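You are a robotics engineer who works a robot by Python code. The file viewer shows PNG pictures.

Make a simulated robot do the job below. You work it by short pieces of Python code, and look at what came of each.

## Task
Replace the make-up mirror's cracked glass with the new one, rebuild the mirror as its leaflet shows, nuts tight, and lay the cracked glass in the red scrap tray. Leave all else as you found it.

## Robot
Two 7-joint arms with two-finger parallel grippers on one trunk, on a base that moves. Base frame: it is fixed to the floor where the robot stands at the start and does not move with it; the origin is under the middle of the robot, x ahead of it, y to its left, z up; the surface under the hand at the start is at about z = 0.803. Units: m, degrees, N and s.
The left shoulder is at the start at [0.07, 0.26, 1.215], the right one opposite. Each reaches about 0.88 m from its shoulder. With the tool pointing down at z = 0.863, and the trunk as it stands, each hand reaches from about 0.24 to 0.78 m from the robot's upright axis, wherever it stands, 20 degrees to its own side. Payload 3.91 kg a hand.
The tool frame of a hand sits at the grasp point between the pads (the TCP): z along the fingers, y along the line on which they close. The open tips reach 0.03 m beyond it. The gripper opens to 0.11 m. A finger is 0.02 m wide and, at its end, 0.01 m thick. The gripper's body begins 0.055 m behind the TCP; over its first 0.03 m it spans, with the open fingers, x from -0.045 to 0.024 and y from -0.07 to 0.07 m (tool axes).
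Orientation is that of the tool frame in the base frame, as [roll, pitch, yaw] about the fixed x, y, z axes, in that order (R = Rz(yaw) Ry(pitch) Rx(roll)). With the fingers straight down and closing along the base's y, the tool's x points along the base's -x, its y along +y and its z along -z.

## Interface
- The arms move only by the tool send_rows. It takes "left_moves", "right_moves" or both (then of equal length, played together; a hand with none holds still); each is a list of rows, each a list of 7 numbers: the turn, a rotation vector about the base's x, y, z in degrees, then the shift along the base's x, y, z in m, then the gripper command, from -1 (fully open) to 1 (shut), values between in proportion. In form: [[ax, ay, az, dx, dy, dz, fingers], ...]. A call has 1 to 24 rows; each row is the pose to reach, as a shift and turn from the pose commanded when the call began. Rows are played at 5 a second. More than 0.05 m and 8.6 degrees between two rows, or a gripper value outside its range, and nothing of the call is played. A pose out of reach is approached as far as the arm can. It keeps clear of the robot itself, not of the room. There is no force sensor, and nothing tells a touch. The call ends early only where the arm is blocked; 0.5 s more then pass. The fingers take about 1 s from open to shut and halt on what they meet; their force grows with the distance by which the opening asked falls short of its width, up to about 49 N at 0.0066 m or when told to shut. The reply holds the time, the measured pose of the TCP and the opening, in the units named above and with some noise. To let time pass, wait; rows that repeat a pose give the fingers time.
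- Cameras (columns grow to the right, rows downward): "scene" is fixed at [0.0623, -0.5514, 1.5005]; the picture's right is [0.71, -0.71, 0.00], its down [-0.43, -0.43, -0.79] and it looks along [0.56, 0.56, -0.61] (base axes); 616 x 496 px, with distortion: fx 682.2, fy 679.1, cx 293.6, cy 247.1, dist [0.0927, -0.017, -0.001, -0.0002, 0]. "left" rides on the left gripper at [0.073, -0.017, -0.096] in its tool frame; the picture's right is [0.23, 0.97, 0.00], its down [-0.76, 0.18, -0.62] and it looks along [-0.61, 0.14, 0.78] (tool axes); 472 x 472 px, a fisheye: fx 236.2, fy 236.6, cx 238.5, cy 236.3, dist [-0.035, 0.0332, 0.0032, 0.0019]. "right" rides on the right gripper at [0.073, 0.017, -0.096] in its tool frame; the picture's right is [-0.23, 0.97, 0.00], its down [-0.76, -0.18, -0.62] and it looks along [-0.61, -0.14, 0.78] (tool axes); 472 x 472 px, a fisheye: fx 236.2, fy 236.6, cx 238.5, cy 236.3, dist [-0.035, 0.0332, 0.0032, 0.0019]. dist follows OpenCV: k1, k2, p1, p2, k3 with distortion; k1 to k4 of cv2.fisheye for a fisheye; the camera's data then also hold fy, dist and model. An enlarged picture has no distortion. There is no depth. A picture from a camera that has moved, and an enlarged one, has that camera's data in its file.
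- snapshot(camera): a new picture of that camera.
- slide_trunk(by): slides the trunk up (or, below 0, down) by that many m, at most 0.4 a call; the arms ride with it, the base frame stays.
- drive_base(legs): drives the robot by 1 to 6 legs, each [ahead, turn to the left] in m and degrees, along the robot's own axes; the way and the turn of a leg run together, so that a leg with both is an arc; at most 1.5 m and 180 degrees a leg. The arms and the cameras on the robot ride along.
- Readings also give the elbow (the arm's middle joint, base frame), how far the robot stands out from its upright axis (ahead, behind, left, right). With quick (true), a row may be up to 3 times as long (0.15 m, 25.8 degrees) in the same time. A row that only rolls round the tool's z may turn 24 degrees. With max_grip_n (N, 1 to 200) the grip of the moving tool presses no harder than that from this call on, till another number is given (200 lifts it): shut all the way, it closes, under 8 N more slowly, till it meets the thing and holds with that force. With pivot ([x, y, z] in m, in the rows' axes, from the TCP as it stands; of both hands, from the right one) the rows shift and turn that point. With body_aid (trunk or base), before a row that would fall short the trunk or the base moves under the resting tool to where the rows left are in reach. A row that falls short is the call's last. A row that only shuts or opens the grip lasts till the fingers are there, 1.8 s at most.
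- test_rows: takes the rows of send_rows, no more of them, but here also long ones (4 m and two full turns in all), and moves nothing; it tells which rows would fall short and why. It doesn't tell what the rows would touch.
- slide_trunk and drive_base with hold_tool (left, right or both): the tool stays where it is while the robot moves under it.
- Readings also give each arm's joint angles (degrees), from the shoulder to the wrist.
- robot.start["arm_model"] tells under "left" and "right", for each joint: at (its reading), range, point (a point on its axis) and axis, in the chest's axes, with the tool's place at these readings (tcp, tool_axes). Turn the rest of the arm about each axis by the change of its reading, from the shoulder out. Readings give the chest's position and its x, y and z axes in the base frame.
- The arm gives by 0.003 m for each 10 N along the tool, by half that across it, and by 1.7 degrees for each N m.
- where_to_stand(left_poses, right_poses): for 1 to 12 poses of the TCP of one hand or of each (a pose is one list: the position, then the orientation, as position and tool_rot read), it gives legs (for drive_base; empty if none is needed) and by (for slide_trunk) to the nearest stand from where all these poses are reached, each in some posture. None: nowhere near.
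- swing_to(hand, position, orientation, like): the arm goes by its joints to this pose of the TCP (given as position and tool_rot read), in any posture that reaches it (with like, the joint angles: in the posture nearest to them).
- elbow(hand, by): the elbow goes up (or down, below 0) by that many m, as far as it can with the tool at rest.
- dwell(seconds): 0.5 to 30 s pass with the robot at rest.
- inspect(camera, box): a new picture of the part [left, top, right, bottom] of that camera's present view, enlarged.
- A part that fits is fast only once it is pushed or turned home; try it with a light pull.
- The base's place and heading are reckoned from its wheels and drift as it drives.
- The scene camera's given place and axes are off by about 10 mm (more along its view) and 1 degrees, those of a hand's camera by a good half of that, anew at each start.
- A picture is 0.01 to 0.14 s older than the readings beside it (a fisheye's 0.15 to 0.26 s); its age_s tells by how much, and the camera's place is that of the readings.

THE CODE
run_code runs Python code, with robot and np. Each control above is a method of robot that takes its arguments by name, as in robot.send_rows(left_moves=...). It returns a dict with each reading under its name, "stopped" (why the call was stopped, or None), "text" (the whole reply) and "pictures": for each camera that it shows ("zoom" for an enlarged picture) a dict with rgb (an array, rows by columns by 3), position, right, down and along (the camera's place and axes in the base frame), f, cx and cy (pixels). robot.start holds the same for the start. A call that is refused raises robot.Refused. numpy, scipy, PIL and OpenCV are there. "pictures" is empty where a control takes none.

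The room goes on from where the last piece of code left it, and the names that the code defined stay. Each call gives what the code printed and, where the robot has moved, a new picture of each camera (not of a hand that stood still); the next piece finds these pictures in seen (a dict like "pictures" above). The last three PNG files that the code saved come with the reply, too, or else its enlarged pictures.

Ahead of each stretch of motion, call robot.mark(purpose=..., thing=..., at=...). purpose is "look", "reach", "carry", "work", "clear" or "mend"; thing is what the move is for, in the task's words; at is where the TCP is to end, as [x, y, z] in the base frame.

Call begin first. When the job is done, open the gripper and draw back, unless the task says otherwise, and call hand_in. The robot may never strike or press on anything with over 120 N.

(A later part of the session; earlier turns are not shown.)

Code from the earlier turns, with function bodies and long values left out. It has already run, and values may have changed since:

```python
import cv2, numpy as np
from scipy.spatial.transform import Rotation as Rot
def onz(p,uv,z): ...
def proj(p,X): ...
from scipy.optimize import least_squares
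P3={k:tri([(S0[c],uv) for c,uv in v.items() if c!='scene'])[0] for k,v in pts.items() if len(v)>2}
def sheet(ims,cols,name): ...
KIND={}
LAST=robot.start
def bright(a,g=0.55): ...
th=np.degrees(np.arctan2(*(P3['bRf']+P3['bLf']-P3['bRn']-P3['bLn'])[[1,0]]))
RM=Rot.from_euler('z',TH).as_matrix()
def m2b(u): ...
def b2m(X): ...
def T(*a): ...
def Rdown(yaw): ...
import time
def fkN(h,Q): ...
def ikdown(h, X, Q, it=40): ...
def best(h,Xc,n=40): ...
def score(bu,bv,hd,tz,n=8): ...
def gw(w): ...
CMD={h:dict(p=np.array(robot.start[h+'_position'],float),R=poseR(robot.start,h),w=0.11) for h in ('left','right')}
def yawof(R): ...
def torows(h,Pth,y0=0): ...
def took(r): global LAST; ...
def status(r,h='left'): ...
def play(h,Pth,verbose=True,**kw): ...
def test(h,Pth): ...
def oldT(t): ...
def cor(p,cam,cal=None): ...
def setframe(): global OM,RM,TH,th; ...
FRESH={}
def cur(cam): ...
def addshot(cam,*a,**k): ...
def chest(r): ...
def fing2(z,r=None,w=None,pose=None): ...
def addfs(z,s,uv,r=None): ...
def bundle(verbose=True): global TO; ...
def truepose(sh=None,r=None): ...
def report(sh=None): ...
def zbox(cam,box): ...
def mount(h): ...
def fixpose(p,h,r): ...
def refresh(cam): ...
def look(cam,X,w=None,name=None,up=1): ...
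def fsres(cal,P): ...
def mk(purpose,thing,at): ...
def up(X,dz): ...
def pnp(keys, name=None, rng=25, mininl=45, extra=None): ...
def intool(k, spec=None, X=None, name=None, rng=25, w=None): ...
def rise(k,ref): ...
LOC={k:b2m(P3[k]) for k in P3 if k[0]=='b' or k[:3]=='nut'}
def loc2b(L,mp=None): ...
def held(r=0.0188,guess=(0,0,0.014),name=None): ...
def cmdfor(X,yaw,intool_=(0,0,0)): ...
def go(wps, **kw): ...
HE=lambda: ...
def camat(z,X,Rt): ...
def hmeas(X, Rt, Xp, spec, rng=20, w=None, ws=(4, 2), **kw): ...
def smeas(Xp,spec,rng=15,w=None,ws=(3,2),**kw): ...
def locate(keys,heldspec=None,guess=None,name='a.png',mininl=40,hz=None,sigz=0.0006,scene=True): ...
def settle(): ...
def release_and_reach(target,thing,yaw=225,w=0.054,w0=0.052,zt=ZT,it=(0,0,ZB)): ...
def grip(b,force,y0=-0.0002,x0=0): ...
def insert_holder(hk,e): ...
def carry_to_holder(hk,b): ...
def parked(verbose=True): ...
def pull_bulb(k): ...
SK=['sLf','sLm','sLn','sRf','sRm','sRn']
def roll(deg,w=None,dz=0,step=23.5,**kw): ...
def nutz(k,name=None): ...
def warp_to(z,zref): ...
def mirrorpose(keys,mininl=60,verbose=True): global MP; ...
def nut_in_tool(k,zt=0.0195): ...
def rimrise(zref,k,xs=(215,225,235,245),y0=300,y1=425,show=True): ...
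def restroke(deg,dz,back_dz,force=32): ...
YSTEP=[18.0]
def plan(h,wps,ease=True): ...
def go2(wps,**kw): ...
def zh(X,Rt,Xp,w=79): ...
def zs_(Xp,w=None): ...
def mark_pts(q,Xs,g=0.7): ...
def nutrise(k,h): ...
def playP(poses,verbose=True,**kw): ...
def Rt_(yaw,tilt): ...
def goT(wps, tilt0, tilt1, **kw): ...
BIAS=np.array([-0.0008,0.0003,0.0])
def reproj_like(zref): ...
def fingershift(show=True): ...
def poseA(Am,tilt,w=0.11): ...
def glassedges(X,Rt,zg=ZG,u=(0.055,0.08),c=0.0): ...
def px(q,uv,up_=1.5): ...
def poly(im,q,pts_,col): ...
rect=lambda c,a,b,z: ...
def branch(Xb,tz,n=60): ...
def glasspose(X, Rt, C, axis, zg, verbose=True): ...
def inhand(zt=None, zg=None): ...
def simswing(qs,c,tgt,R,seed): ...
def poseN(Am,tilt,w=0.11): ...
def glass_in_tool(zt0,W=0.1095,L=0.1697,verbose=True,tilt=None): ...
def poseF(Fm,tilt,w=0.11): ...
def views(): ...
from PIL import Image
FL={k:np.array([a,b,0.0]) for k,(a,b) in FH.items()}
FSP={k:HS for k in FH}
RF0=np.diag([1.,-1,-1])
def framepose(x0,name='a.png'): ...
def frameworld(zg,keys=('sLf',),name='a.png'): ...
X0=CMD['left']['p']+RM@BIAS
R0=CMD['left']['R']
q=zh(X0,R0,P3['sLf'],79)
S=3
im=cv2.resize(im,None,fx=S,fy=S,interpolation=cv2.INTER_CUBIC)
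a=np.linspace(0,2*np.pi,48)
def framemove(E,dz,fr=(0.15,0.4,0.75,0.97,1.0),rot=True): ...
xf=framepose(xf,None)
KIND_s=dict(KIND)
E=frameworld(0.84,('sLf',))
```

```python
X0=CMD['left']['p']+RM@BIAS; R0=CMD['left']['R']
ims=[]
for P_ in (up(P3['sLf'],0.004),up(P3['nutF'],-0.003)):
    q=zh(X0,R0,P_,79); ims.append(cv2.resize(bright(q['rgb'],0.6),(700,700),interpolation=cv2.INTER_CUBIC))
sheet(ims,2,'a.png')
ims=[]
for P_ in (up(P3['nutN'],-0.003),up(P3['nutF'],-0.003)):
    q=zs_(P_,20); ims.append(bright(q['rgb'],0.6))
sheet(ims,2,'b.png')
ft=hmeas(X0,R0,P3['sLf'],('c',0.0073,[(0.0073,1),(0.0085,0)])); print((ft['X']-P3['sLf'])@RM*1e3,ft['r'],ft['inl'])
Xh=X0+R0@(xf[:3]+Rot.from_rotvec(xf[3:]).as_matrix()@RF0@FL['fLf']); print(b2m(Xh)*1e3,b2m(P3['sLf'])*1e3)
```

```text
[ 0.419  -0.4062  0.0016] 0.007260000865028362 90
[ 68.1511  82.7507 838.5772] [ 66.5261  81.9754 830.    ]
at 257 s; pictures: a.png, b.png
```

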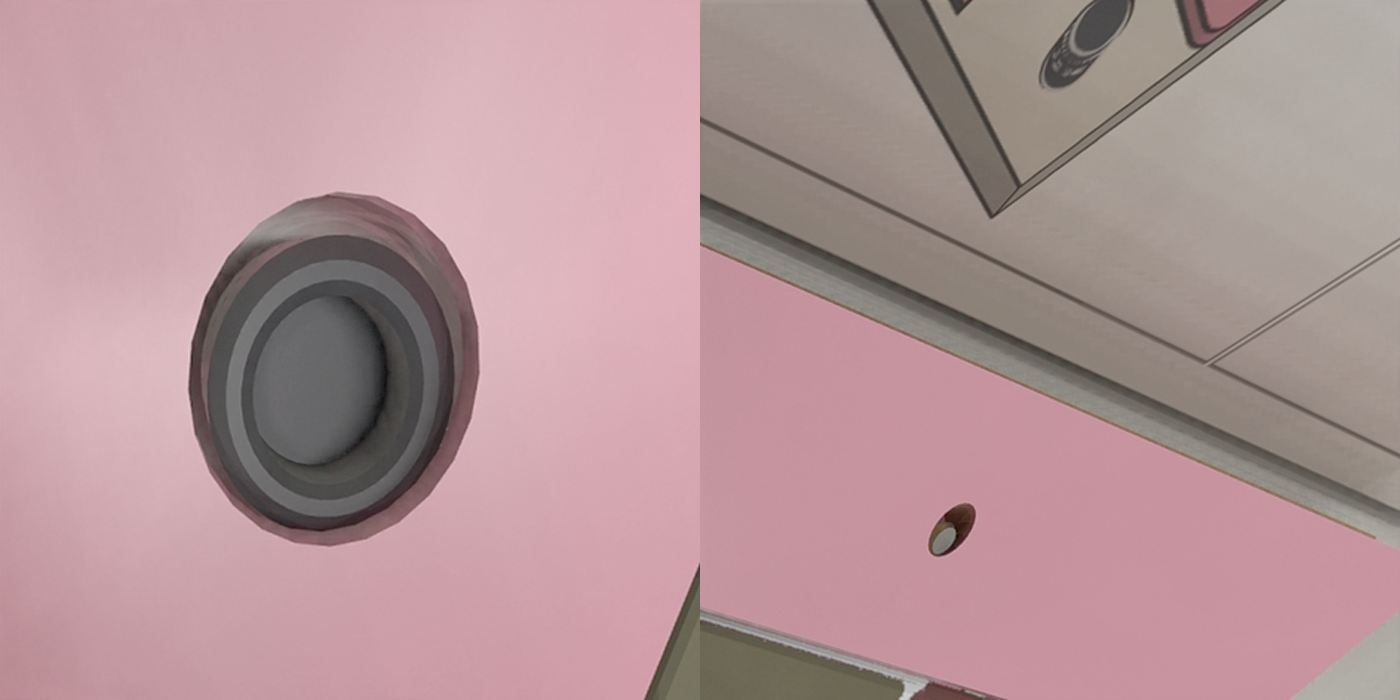

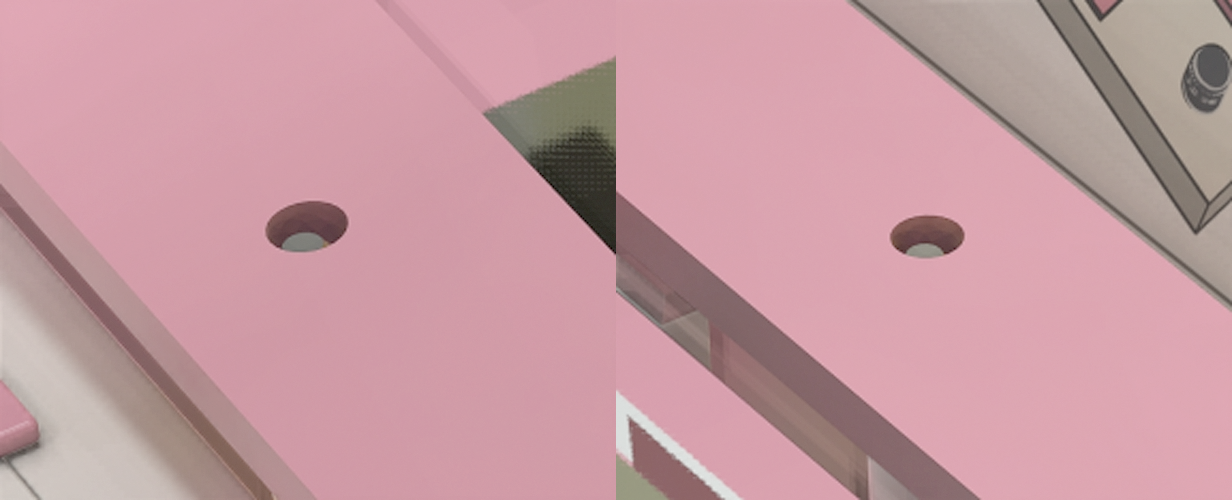

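```python
E2={k:np.array([e[0]*0.75,e[1]*0.75,e[2]]) for k,e in E.items()}
framemove(E2,0.0001,fr=(0.08,0.25,0.5,0.75,0.95,1.0))
xf=framepose(xf,None)
for k in SK: KIND[k]=('c',0.0073,[(0.0073,1),(0.0085,0)])
E=frameworld(0.83,('sLf','sLm','sRm','sRn'))
for k in SK: KIND[k]=KIND_s[k]
Image.fromarray(bright(zs_(m2b([0,0,0.83]),260)['rgb'])).resize((1232,1000)).save('b.png')
```

```text
move [ -0.89  -0.86 -10.02] [-0.09  0.02 -0.01]
t 257.8 stop None m [0.002  0.0795 0.8518] err mm [ 0.2  0.2 -0.1] [ 0.1  0.2 -0. ] w 0.0592 q [73.4, 84.1, -110.7, 107.4, -54.4, -12.1, -39.0] tz 1.2858
frame in tool ['fLf', 'fLm', 'fLn', 'fRm', 'fRn', 'fF'] [ 0.39 79.65 23.75] [ 0.08 -0.08 -0.18] res 0.09 bar pt [ 0.13 -0.35 23.63]
['fLf', 'fLm', 'fLn', 'fRf', 'fRm', 'fRn', 'fF', 'fN', 'sLf', 'sLm', 'sRm', 'sRn'] res 0.8 true-cmd [-0.66  0.51  0.93] [ 0.23  0.24 -0.23]
fLf [ 0.7  -0.13  0.2 ] | fLm [ 0.7  -0.14  0.23] | fLn [ 0.7  -0.16  0.27] | fRf [ 0.73 -0.13 -0.08] | fRm [ 0.73 -0.14 -0.05] | fRn [ 0.73 -0.16 -0.01] | fF [ 0.72 -0.12  0.04] | fN [ 0.72 -0.17  0.15] |
at 258 s; pictures: scene, left, a.png, b.png
```

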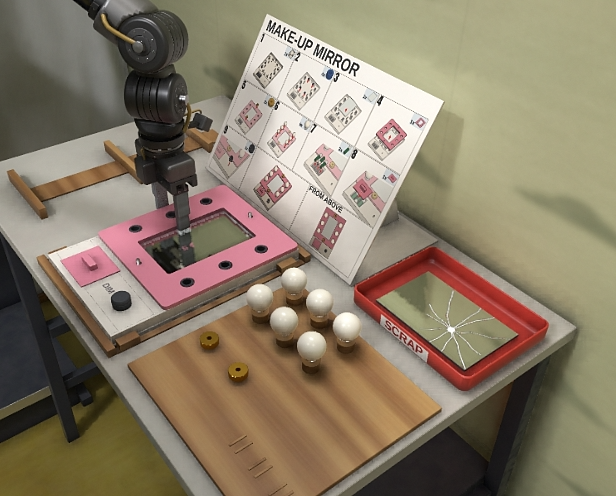

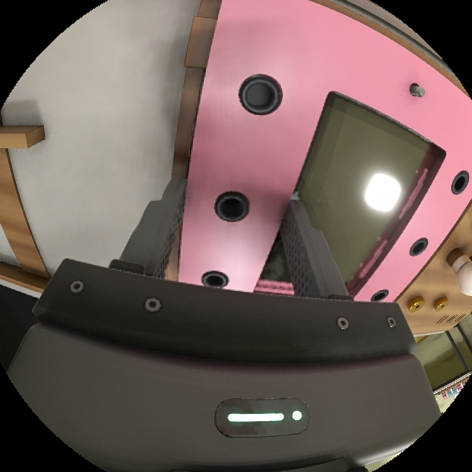

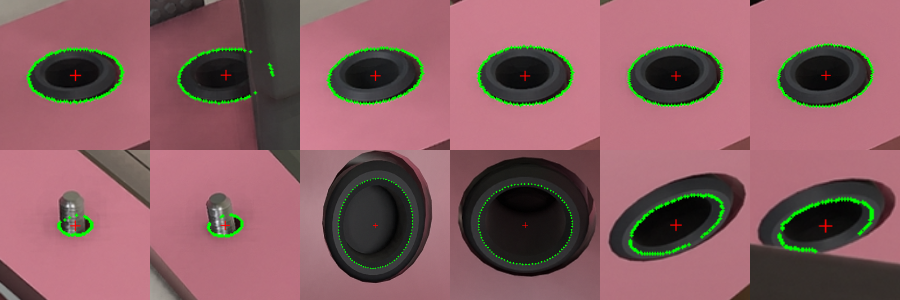

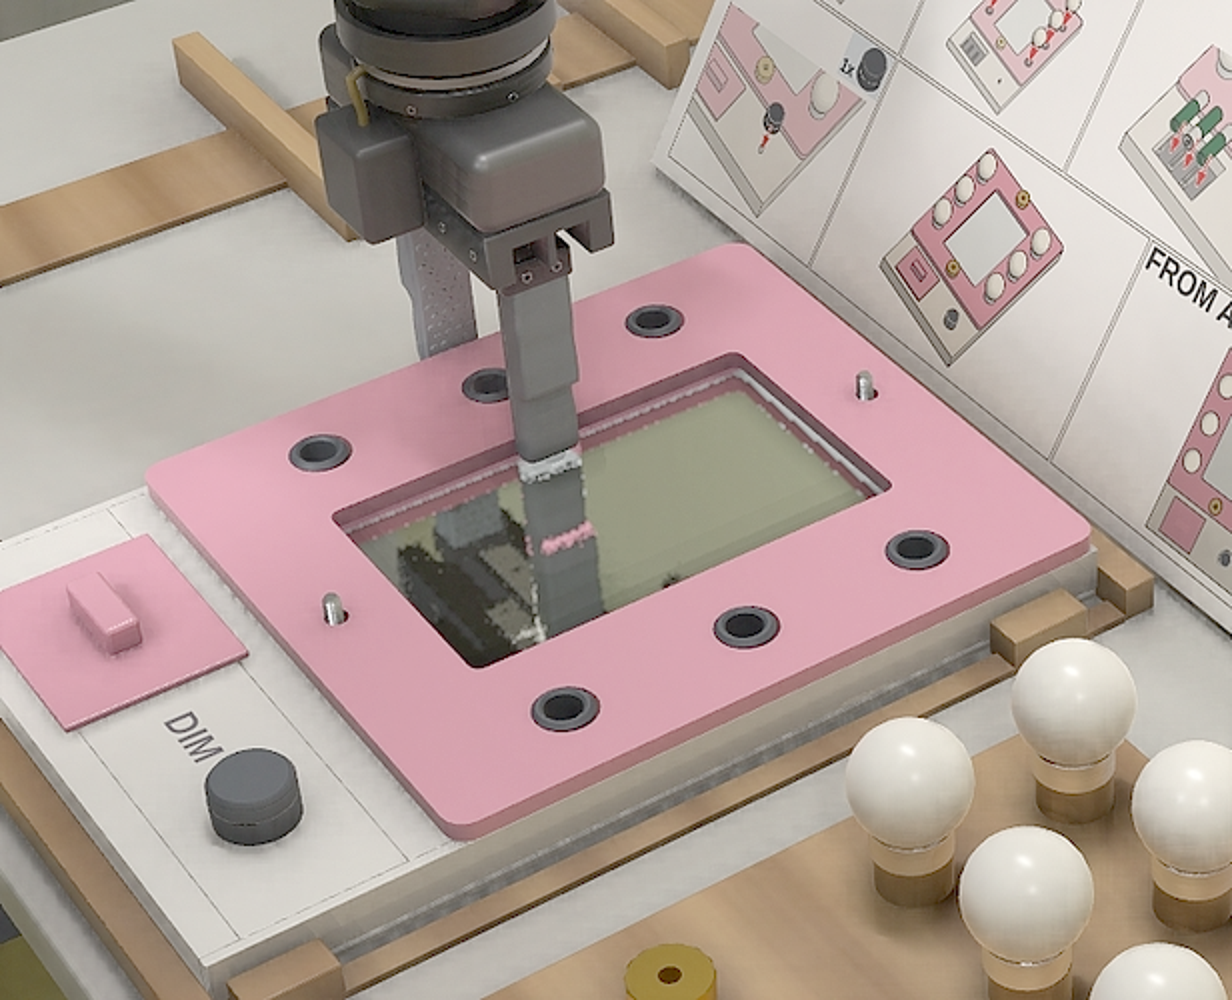

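```python
NS=KIND['nutN']
for k,P_ in (('pN',[-0.0948,-0.1903,0.8205]),('pF',[-0.0943,-0.2604,0.8205])):
    ft=smeas(m2b(P_),NS,rng=14); P3[k]=onz(ft['q'],ft['uv'],0.8205); KIND[k]=NS; print(k,b2m(P3[k]).round(4),ft['inl'],ft['r'])
p=CMD['left']['p'].copy()
print(Rot.from_matrix(CMD['left']['R']@Rdown(th+180).T).as_rotvec(degrees=True), YSTEP)
g=cmdfor(P3['pN'],270,[0,-0.0002,0.0197])
go([dict(p=up(p,0.035),v=0.03,b=0.015),dict(p=up(g,0.045),yaw=270,w=0.045,b=0.02),dict(p=g,v=0.02)],dry=True)
```

```text
pN [-0.0947 -0.1901  0.8205] 90 0.003352746588402432
pF [-0.0945 -0.2605  0.8205] 90 0.003362700084608632
[-0.2495 -0.2491  0.0407] [8.3]
16 rows
every row is in reach
at 258 s; pictures: scene, 1298_zoom.png, 1299_zoom.png
```

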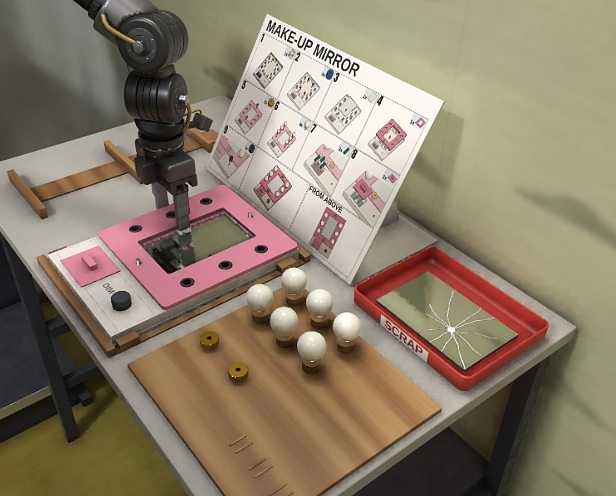

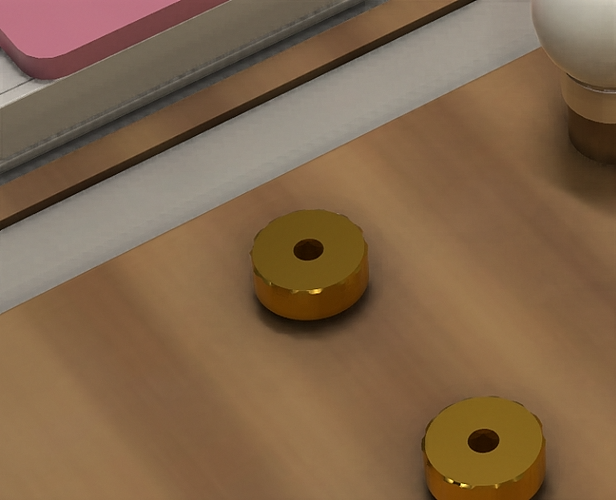

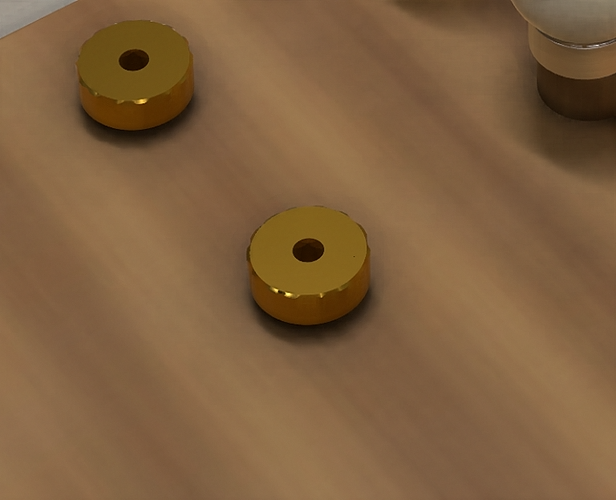

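```python
p=CMD['left']['p']+RM@np.array([-0.0005,0.0,-0.0001]); R=CMD['left']['R']
mk('carry','frame',p)
playP([(p,R,0.0)],verbose=False)
mk('clear','frame',up(p,0.03))
playP([(p,R,0.074)],verbose=False)
g=cmdfor(P3['pN'],270,[0,-0.0002,0.0197+0.0008])
mk('reach','nut',g)
goT([dict(p=up(p,0.014),v=0.012),dict(p=up(p,0.040),v=0.03,b=0.015),dict(p=up(g,0.050),yaw=270,w=0.045,b=0.02),dict(p=g,v=0.02)],0,0); settle()
X,Rt,_=locate(['pN','pF','ph1','ph2','ph3','ph4','ph5','ph6'])
b=Rt.T@(P3['pN']-X); print('nut in tool',b*1e3); nut_in_tool('nutN',b[2])
```

```text
t 262.7 stop None m [-0.0944 -0.1901  0.8425] err mm [-0.7  0.4  1.5] [ 0.1  0.1 -0.1] w 0.0453 q [76.6, 42.2, -113.3, 122.1, -66.9, -25.1, 108.0] tz 1.2799
loc ['pF', 'ph1', 'ph4']   res 0.6 true-cmd [-0.3  0.3  1.5] rot [-0.04  0.04 -0.03] held None
nut in tool [-0.0088 -0.6503 21.9731]
nut in tool [-2.19  0.68 21.97] 12 0.0033
at 263 s; pictures: scene, left, a.png
```

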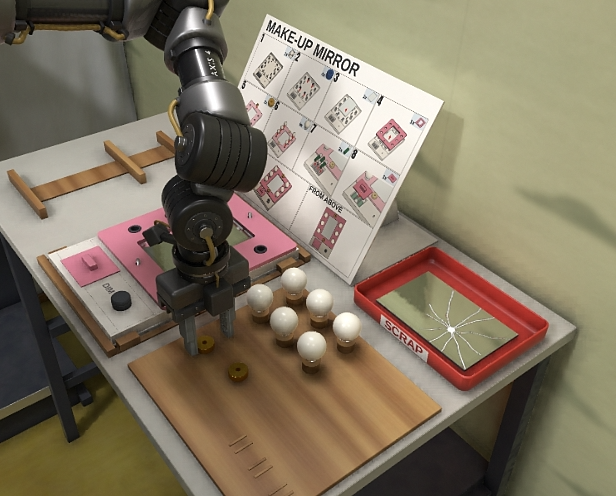

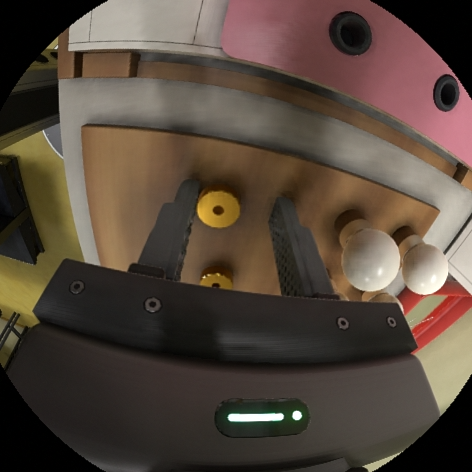

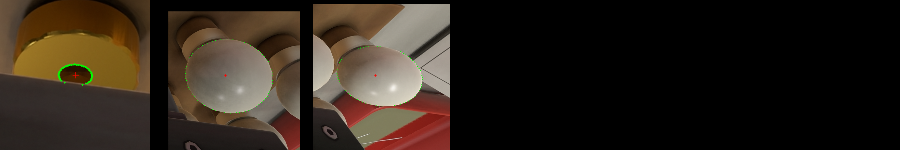

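```python
q=zs_(P3['pN'],60); im=bright(q['rgb'],0.7).copy(); uv=proj(q,P3['pN']); cv2.drawMarker(im,tuple(np.round(uv).astype(int).tolist()),(255,0,0),cv2.MARKER_CROSS,12)
q2=zh(X,Rt,P3['pN'],130); im2=bright(q2['rgb'],0.7).copy(); uv=proj(q2,P3['pN']); cv2.drawMarker(im2,tuple(np.round(uv).astype(int).tolist()),(255,0,0),cv2.MARKER_CROSS,12)
Image.fromarray(im).resize((1232,1000)).save('a.png'); Image.fromarray(im2).resize((944,944)).save('b.png')
ft=hmeas(X,Rt,P3['pN']+RM@[-0.007,0,0],NS,rng=40); print(b2m(ft['X']),ft['inl'],ft['r'])
ft=smeas(P3['pN']+RM@[-0.007,0,0],NS,rng=40); print(b2m(onz(ft['q'],ft['uv'],0.8205)),ft['inl'],ft['r'])
print(LAST['text'])
```

```text
[-0.1039 -0.193   0.8205] 90 0.0033803792272883277
[-0.1039 -0.1933  0.8205] 88 0.003362849200473239
time_s: 262.7
left_position: [0.4561, -0.0204, 0.8425]
left_tool_rot: [-179.9, -0.1, 81.5]
left_gripper_width: 0.0453
left_joint angles: [76.6, 42.2, -113.3, 122.1, -66.9, -25.1, 108.0]
left_elbow: [0.5942, 0.1501, 1.1987]
right_position: [0.0101, -0.5026, 1.0045]
right_tool_rot: [-179.9, 0.1, 100.4]
right_gripper_width: 0.1099
right_joint angles: [116.6, 63.0, -129.2, 142.1, -71.5, -4.5, -155.8]
right_elbow: [-0.18, -0.6133, 1.3492]
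left joints allow a turn about the tool's z of: [280.0, -60.0]
trunk travel left (down, up): [-0.794, 0.146]
robot x, y, heading: [0.0031, 0.0004, -39.4]
stands out: [0.457, 0.284, 0.569, 0.66]
chest position: [-0.0006, -0.0004, 1.2799]
chest axes: [[0.7692, -0.639, 0.0], [0.639, 0.7692, 0.0001], [-0.0001, -0.0001, 1.0]]
at 263 s; pictures: a.png, b.png
```

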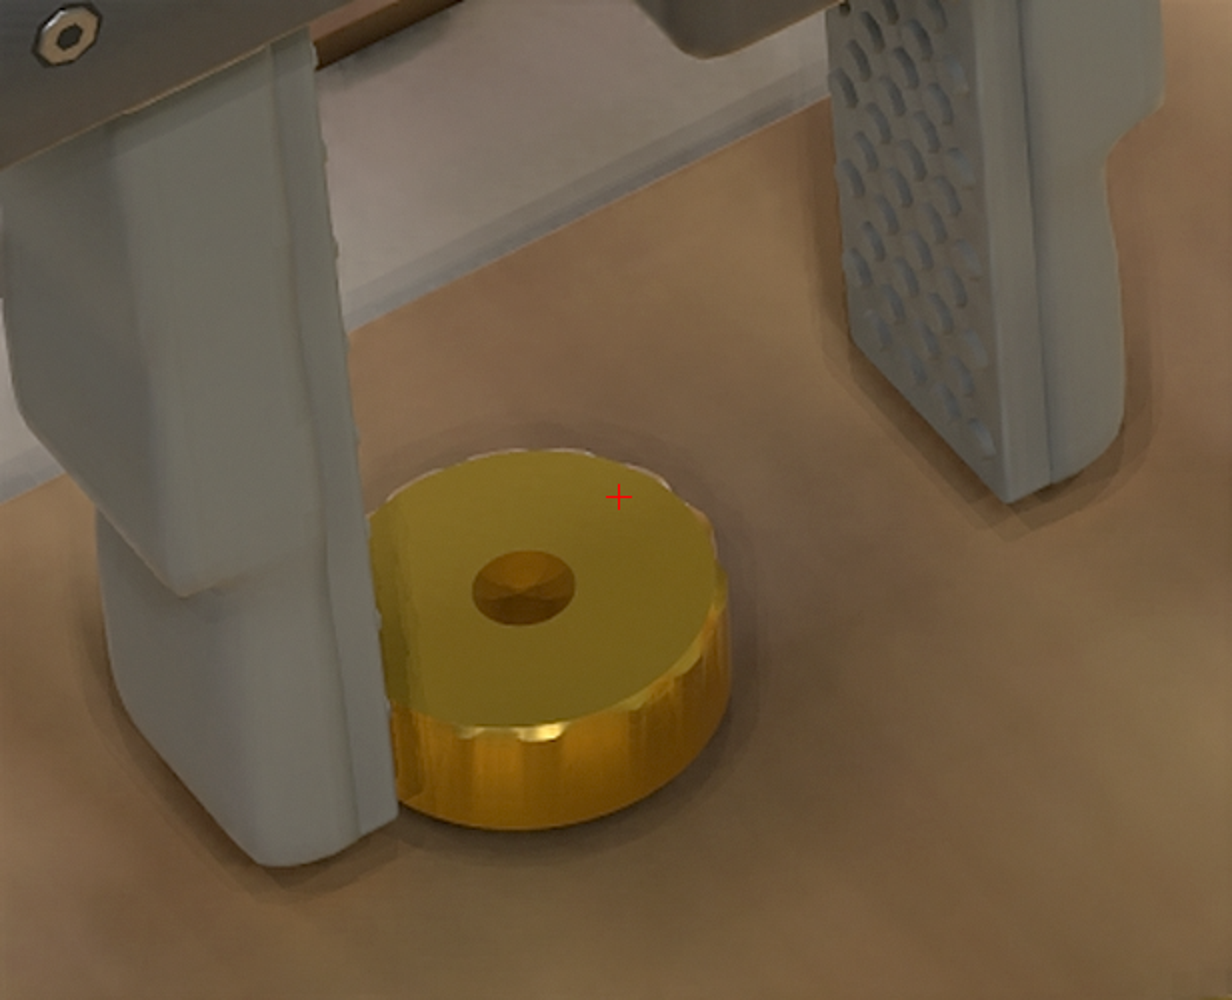

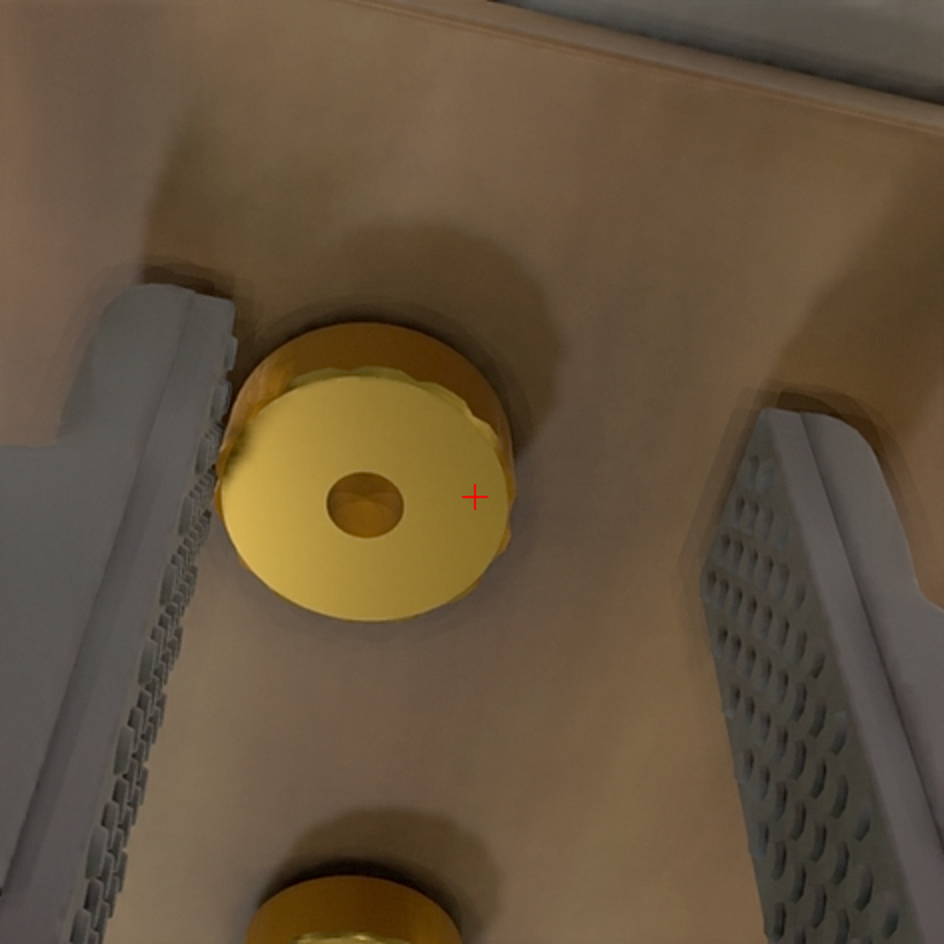

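```python
ft=hmeas(X,Rt,P3['pN']+RM@[-0.009,-0.003,0],NS,rng=20); P3['pN']=ft['X']
b=Rt.T@(P3['pN']-X); print(b*1e3)
p=CMD['left']['p'].copy(); R=CMD['left']['R']
g=p+R@(b-[0,-0.0002,0.0202])
mk('reach','nut',g)
playP([(p+(g-p)*0.6,R,0.044),(g,R,0.040),(g,R,0.036)]); settle()
X,Rt,_=locate(['pN','pF','ph1','ph4'])
b=Rt.T@(P3['pN']-X); print('nut in tool',b*1e3); b2=nut_in_tool('nutN',b[2])
```

```text
[-2.8211 -9.8911 21.9807]
t 263.8 stop None m [-0.103  -0.1942  0.8395] err mm [ 0.2 -1.   0.3] [ 0.1  0.1 -0.1] w 0.0363 q [76.0, 41.2, -113.4, 123.0, -67.3, -26.1, 109.9] tz 1.2799
loc ['pF', 'ph1', 'ph4']   res 0.4 true-cmd [0.3 0.6 0.3] rot [-0.04  0.05 -0.01] held None
nut in tool [-0.2943 -0.8081 19.0456]
nut in tool [ 3.13  2.02 19.05] 11 0.00329
at 264 s; pictures: scene, left, a.png
```

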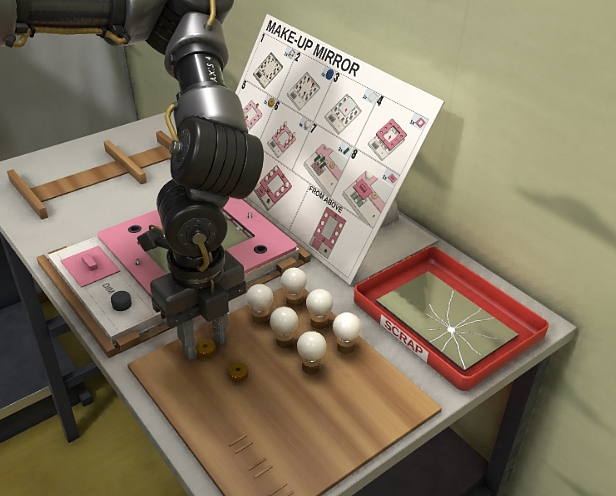

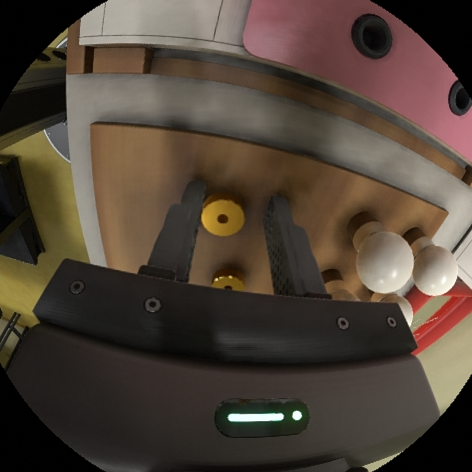

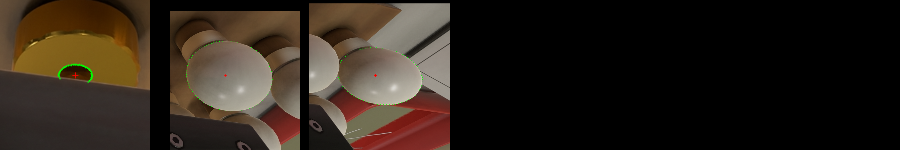

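```python
ims=[]
for i in range(3):
    FRESH.clear()
    ft=hmeas(X,Rt,P3['pN']+RM@[-0.003,-0.005,0],NS,rng=60); print(b2m(ft['X']).round(4),ft['inl'],ft['r'],(Rt.T@(ft['X']-X)*1e3).round(1))
    f2=smeas(P3['pN']+RM@[-0.003,-0.005,0],NS,rng=40); print(b2m(onz(f2['q'],f2['uv'],0.8205)).round(4),f2['inl'],f2['r'])
    time.sleep(0.3)
q=zs_(P3['pN'],60); im=bright(q['rgb'],0.7).copy(); uv=proj(q,P3['pN']); cv2.drawMarker(im,tuple(np.round(uv).astype(int).tolist()),(255,0,0),cv2.MARKER_CROSS,12)
q2=zh(X,Rt,P3['pN'],130); im2=bright(q2['rgb'],0.7).copy(); uv=proj(q2,P3['pN']); cv2.drawMarker(im2,tuple(np.round(uv).astype(int).tolist()),(255,0,0),cv2.MARKER_CROSS,12)
Image.fromarray(im).resize((1232,1000)).save('a.png'); Image.fromarray(im2).resize((944,944)).save('b.png')
```

```text
[-0.1096 -0.1989  0.8205] 90 0.0033845988906082702 [-6.3 -6.4 19. ]
[-0.1065 -0.1996  0.8205] 87 0.003366617821539237
[-0.1096 -0.1989  0.8205] 90 0.003385668221677949 [-6.3 -6.4 19. ]
[-0.1065 -0.1996  0.8205] 87 0.0033684819488463253
[-0.1096 -0.1989  0.8205] 90 0.0033850335555441506 [-6.3 -6.4 19. ]
[-0.1065 -0.1996  0.8205] 88 0.003370079044062777
at 264 s; pictures: a.png, b.png
```

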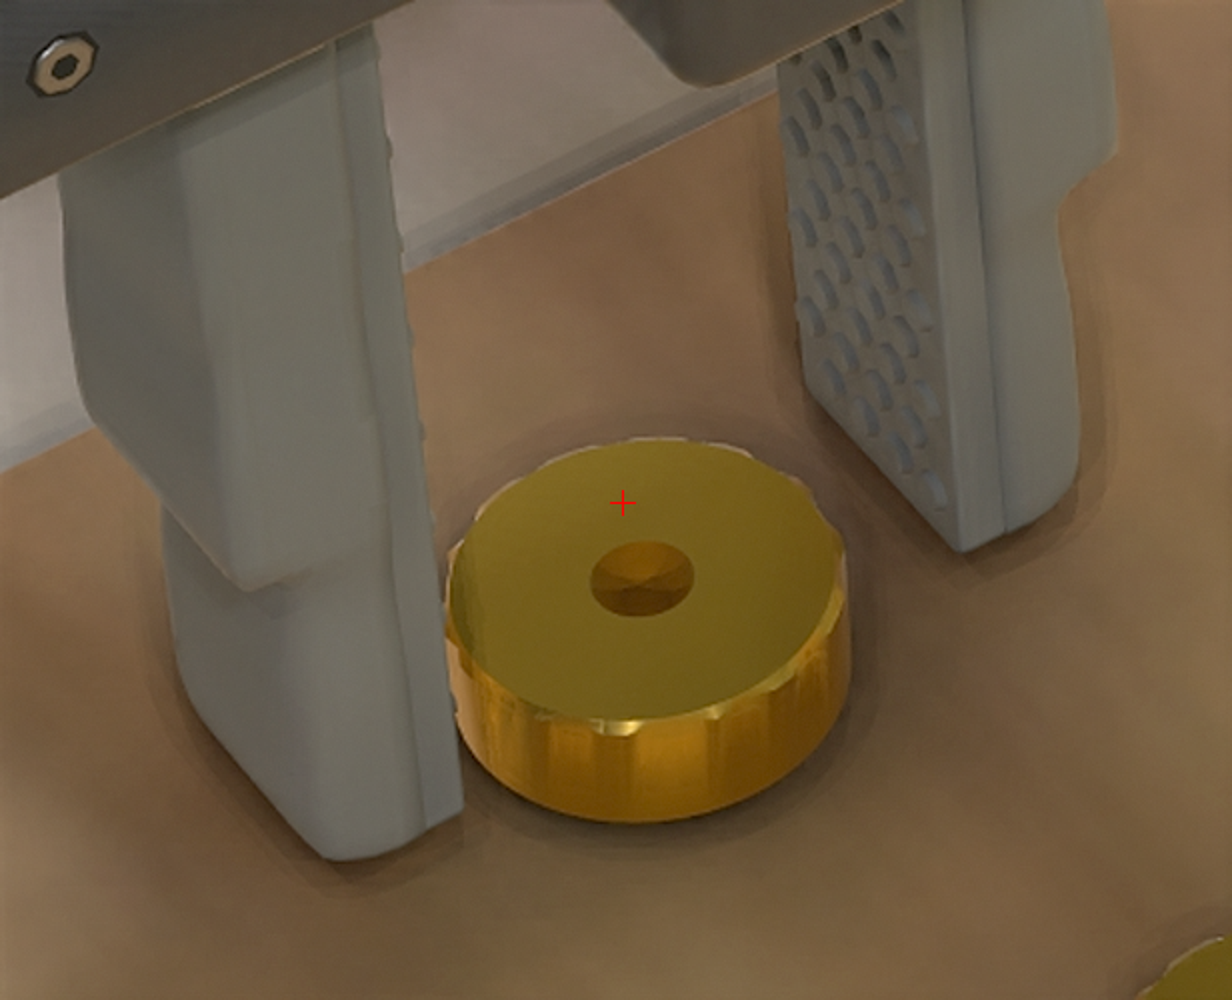

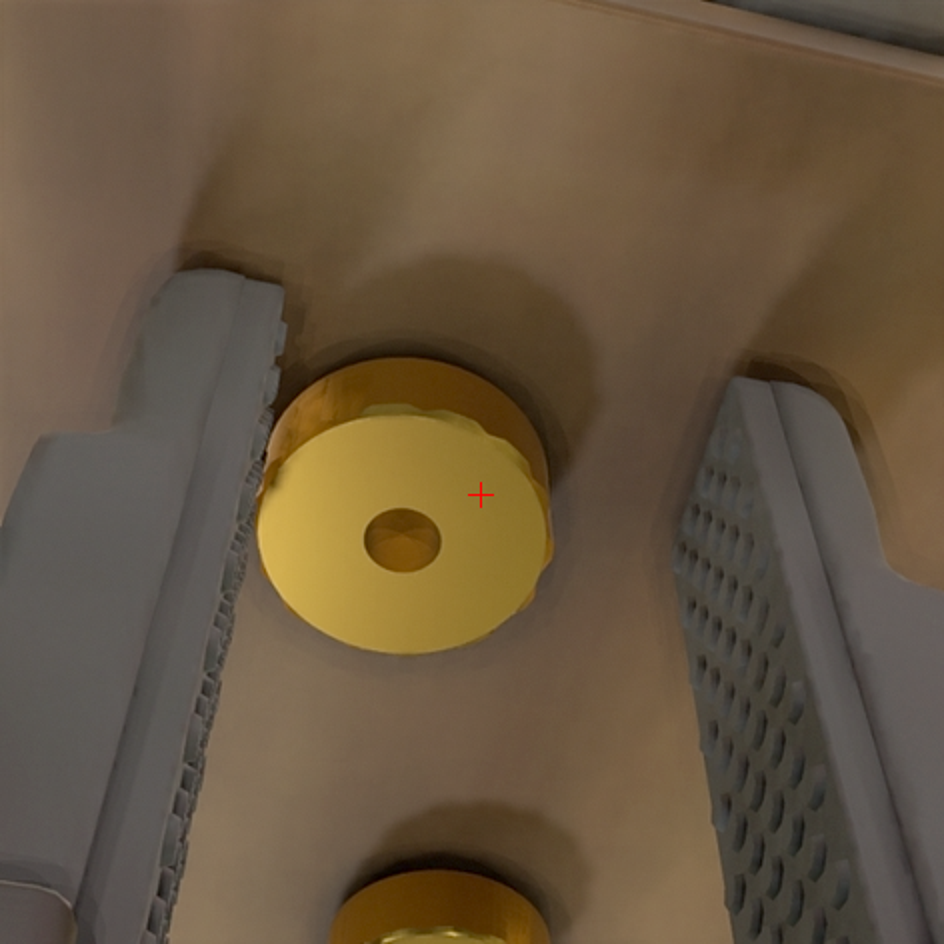

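```python
r=robot.dwell(seconds=0.5); took(r); FRESH.clear(); status(r)
X,Rt,_=locate(['pF','ph1','ph4'])
G=P3['pN']+RM@[-0.003,-0.007,0]
ft=hmeas(X,Rt,G,NS,rng=60); print(b2m(ft['X']).round(4),ft['inl'],ft['r'],(Rt.T@(ft['X']-X)*1e3).round(1))
f2=smeas(G,NS,rng=40); print(b2m(onz(f2['q'],f2['uv'],0.8205)).round(4),f2['inl'],f2['r'])
f3=smeas(P3['pF'],NS,rng=40); print('pF',b2m(onz(f3['q'],f3['uv'],0.8205)).round(4),f3['inl'],f3['r'])
q=zs_(P3['pN'],60); im=bright(q['rgb'],0.7).copy(); uv=proj(q,P3['pN']); cv2.drawMarker(im,tuple(np.round(uv).astype(int).tolist()),(255,0,0),cv2.MARKER_CROSS,12)
Image.fromarray(im).resize((1232,1000)).save('a.png')
```

```text
t 264.3 stop None m [-0.1029 -0.1941  0.8396] err mm [ 0.3 -0.9  0.4] [ 0.1  0.1 -0.1] w 0.0363 q [76.0, 41.2, -113.4, 123.0, -67.3, -26.1, 109.9] tz 1.2799
loc ['pF', 'ph1', 'ph4']   res 0.5 true-cmd [0.4 0.7 0.7] rot [-0.06  0.03  0.01] held None
[-0.1066 -0.1995  0.8205] 90 0.003385776338895688 [-7.  -3.6 19.5]
[-0.1065 -0.1996  0.8205] 87 0.003353773233752915
pF [-0.0945 -0.2605  0.8205] 90 0.003357195526446828
at 264 s; pictures: scene, a.png
```

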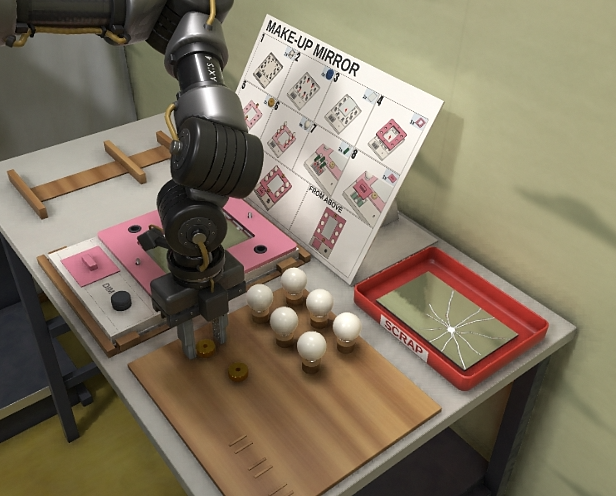

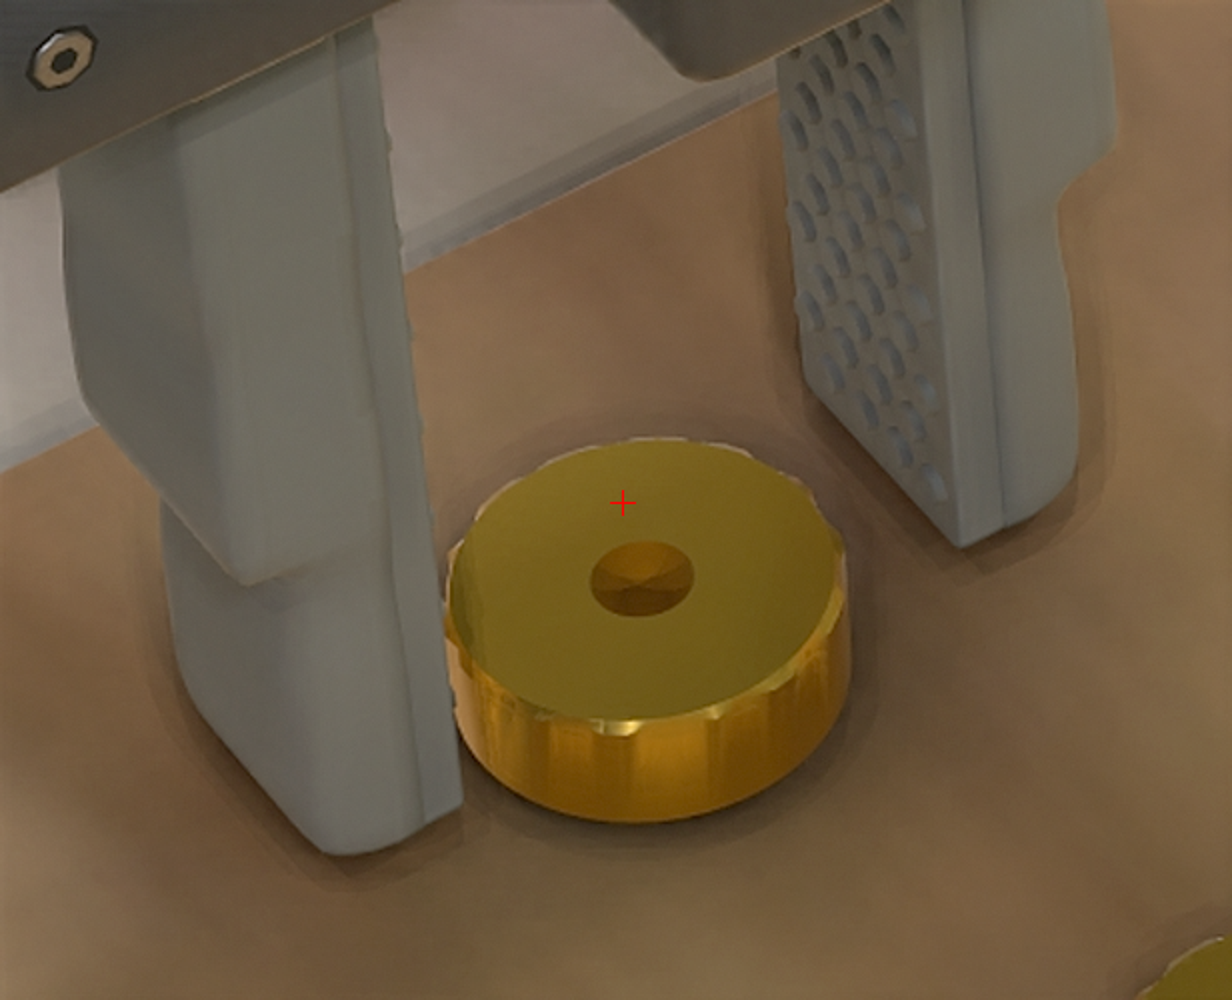

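```python
P3['pN']=ft['X']; b=Rt.T@(P3['pN']-X)
p=CMD['left']['p'].copy(); R=CMD['left']['R']
g=p+R@(b-[0,-0.0002,0.0197])
mk('reach','nut',g)
playP([(p+(g-p)*0.55,R,0.036),(g,R,0.036),(g,R,0.036)],max_grip_n=32); settle()
X,Rt,_=locate(['pF','ph1','ph4'])
ft=hmeas(X,Rt,P3['pN'],NS,rng=60); print(b2m(ft['X']).round(4),ft['inl'],ft['r'],(Rt.T@(ft['X']-X)*1e3).round(1))
f2=smeas(P3['pN'],NS,rng=40); print(b2m(onz(f2['q'],f2['uv'],0.8205)).round(4),f2['inl'],f2['r'])
b=Rt.T@(onz(f2['q'],f2['uv'],0.8205)-X); print(b*1e3)
if np.abs(b[:2]).max()<0.002:
    g=CMD['left']['p']+R@[b[0],b[1]+0.0002,0]
    playP([(g,R,0.0)],max_grip_n=32); settle(); b=nut_in_tool('nutN',0.0197)
```

```text
t 265.1 stop None m [-0.1055 -0.2001  0.8396] err mm [ 1.3 -0.   0.1] [ 0.1  0.1 -0.1] w 0.0363 q [75.9, 39.8, -113.2, 122.9, -67.8, -26.1, 111.3] tz 1.2799
loc ['pF', 'ph1', 'ph4']   res 0.5 true-cmd [0.8 1.6 0.4] rot [ 0.01  0.01 -0.02] held None
[-0.1066 -0.1995  0.8205] 90 0.0033894734157101617 [-0.9 -0.6 19.4]
[-0.1065 -0.1996  0.8205] 90 0.003365978942810014
[-1.0497 -0.477  19.3864]
t 266.0 stop None m [-0.1061 -0.2013  0.8406] err mm [ 0.9 -0.2  1.1] [ 0.2  0.1 -0.1] w 0.0246 q [75.9, 39.5, -113.2, 122.8, -67.9, -26.1, 111.6] tz 1.2799
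nut in tool [ 0.96 -0.12 19.7 ] 90 0.0034
at 266 s; pictures: scene, left, a.png
```

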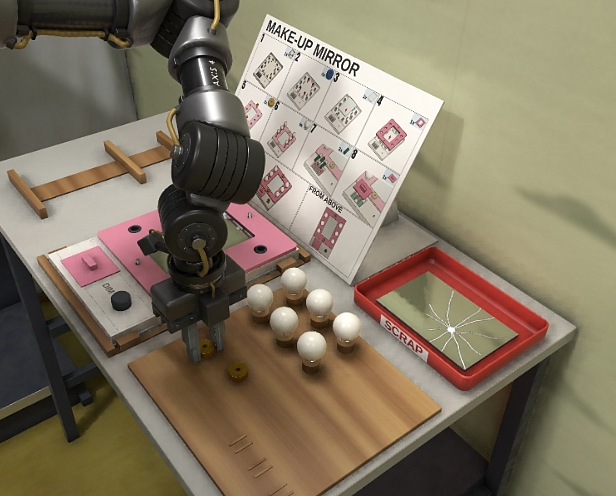

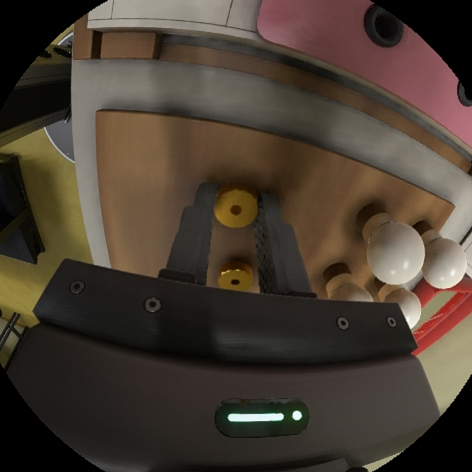

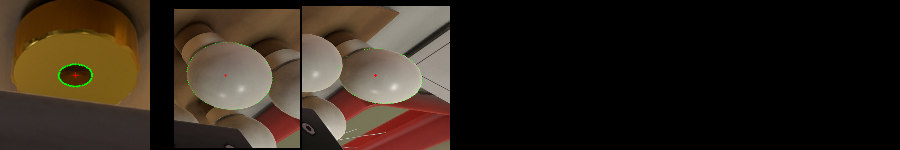

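```python
bn=b.copy(); p=CMD['left']['p'].copy()
BIAS=np.array([-0.0004,0.0006,0.0005])
hov=cmdfor(up(P3['nutN'],0.0125),352,bn)   # nut top at 0.8535, bottom about 4 mm over the stud
mk('carry','nut',up(hov,-0.008))
wps=[dict(p=up(p,0.012),v=0.01),dict(p=[p[0],p[1],0.888],v=0.03,b=0.015),dict(p=[hov[0],hov[1],0.888],yaw=352,v=0.03,b=0.008),dict(p=hov,v=0.01)]
go(wps,dry=True); go(wps); settle()
print(LAST['left joints allow a turn about the tool\'s z of'] if 'left joints allow a turn about the tool\'s z of' in LAST else LAST['text'])
SK2=('c',0.0073,[(0.0073,1),(0.0085,0)])
KS_old=dict(KIND)
for k in SK: KIND[k]=SK2
mirrorpose(SK)
X,Rt,b=locate(SK,NS,bn)
print('nut-stud',((X+Rt@b-P3['nutN'])@RM*1e3).round(2))
Image.fromarray(bright(zs_(P3['nutN'],50)['rgb'],0.7)).resize((1232,1000)).save('b.png')
```

```text
16 rows
every row is in reach
t 269.5 stop None m [-0.1002 -0.0014  0.8737] err mm [-0.4 -1.1  1. ] [-0.2 -0.  -0.3] w 0.0245 q [79.1, 78.8, -117.7, 133.2, -61.1, -26.9, 161.0] tz 1.2794
[330.0, -10.0]
mirror shift mm [1.1  1.26] deg 0.005 res 0.03 ['sRm', 'sRn']
loc ['sLn', 'sRn'] hand  res 0.4 true-cmd [ 1.6  2.  -0.4] rot [ 0.07  0.   -0.  ] held [ 1.  -0.1 19.7]
nut-stud [ 1.46  0.43 11.59]
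at 270 s; pictures: scene, left, a.png, b.png
```

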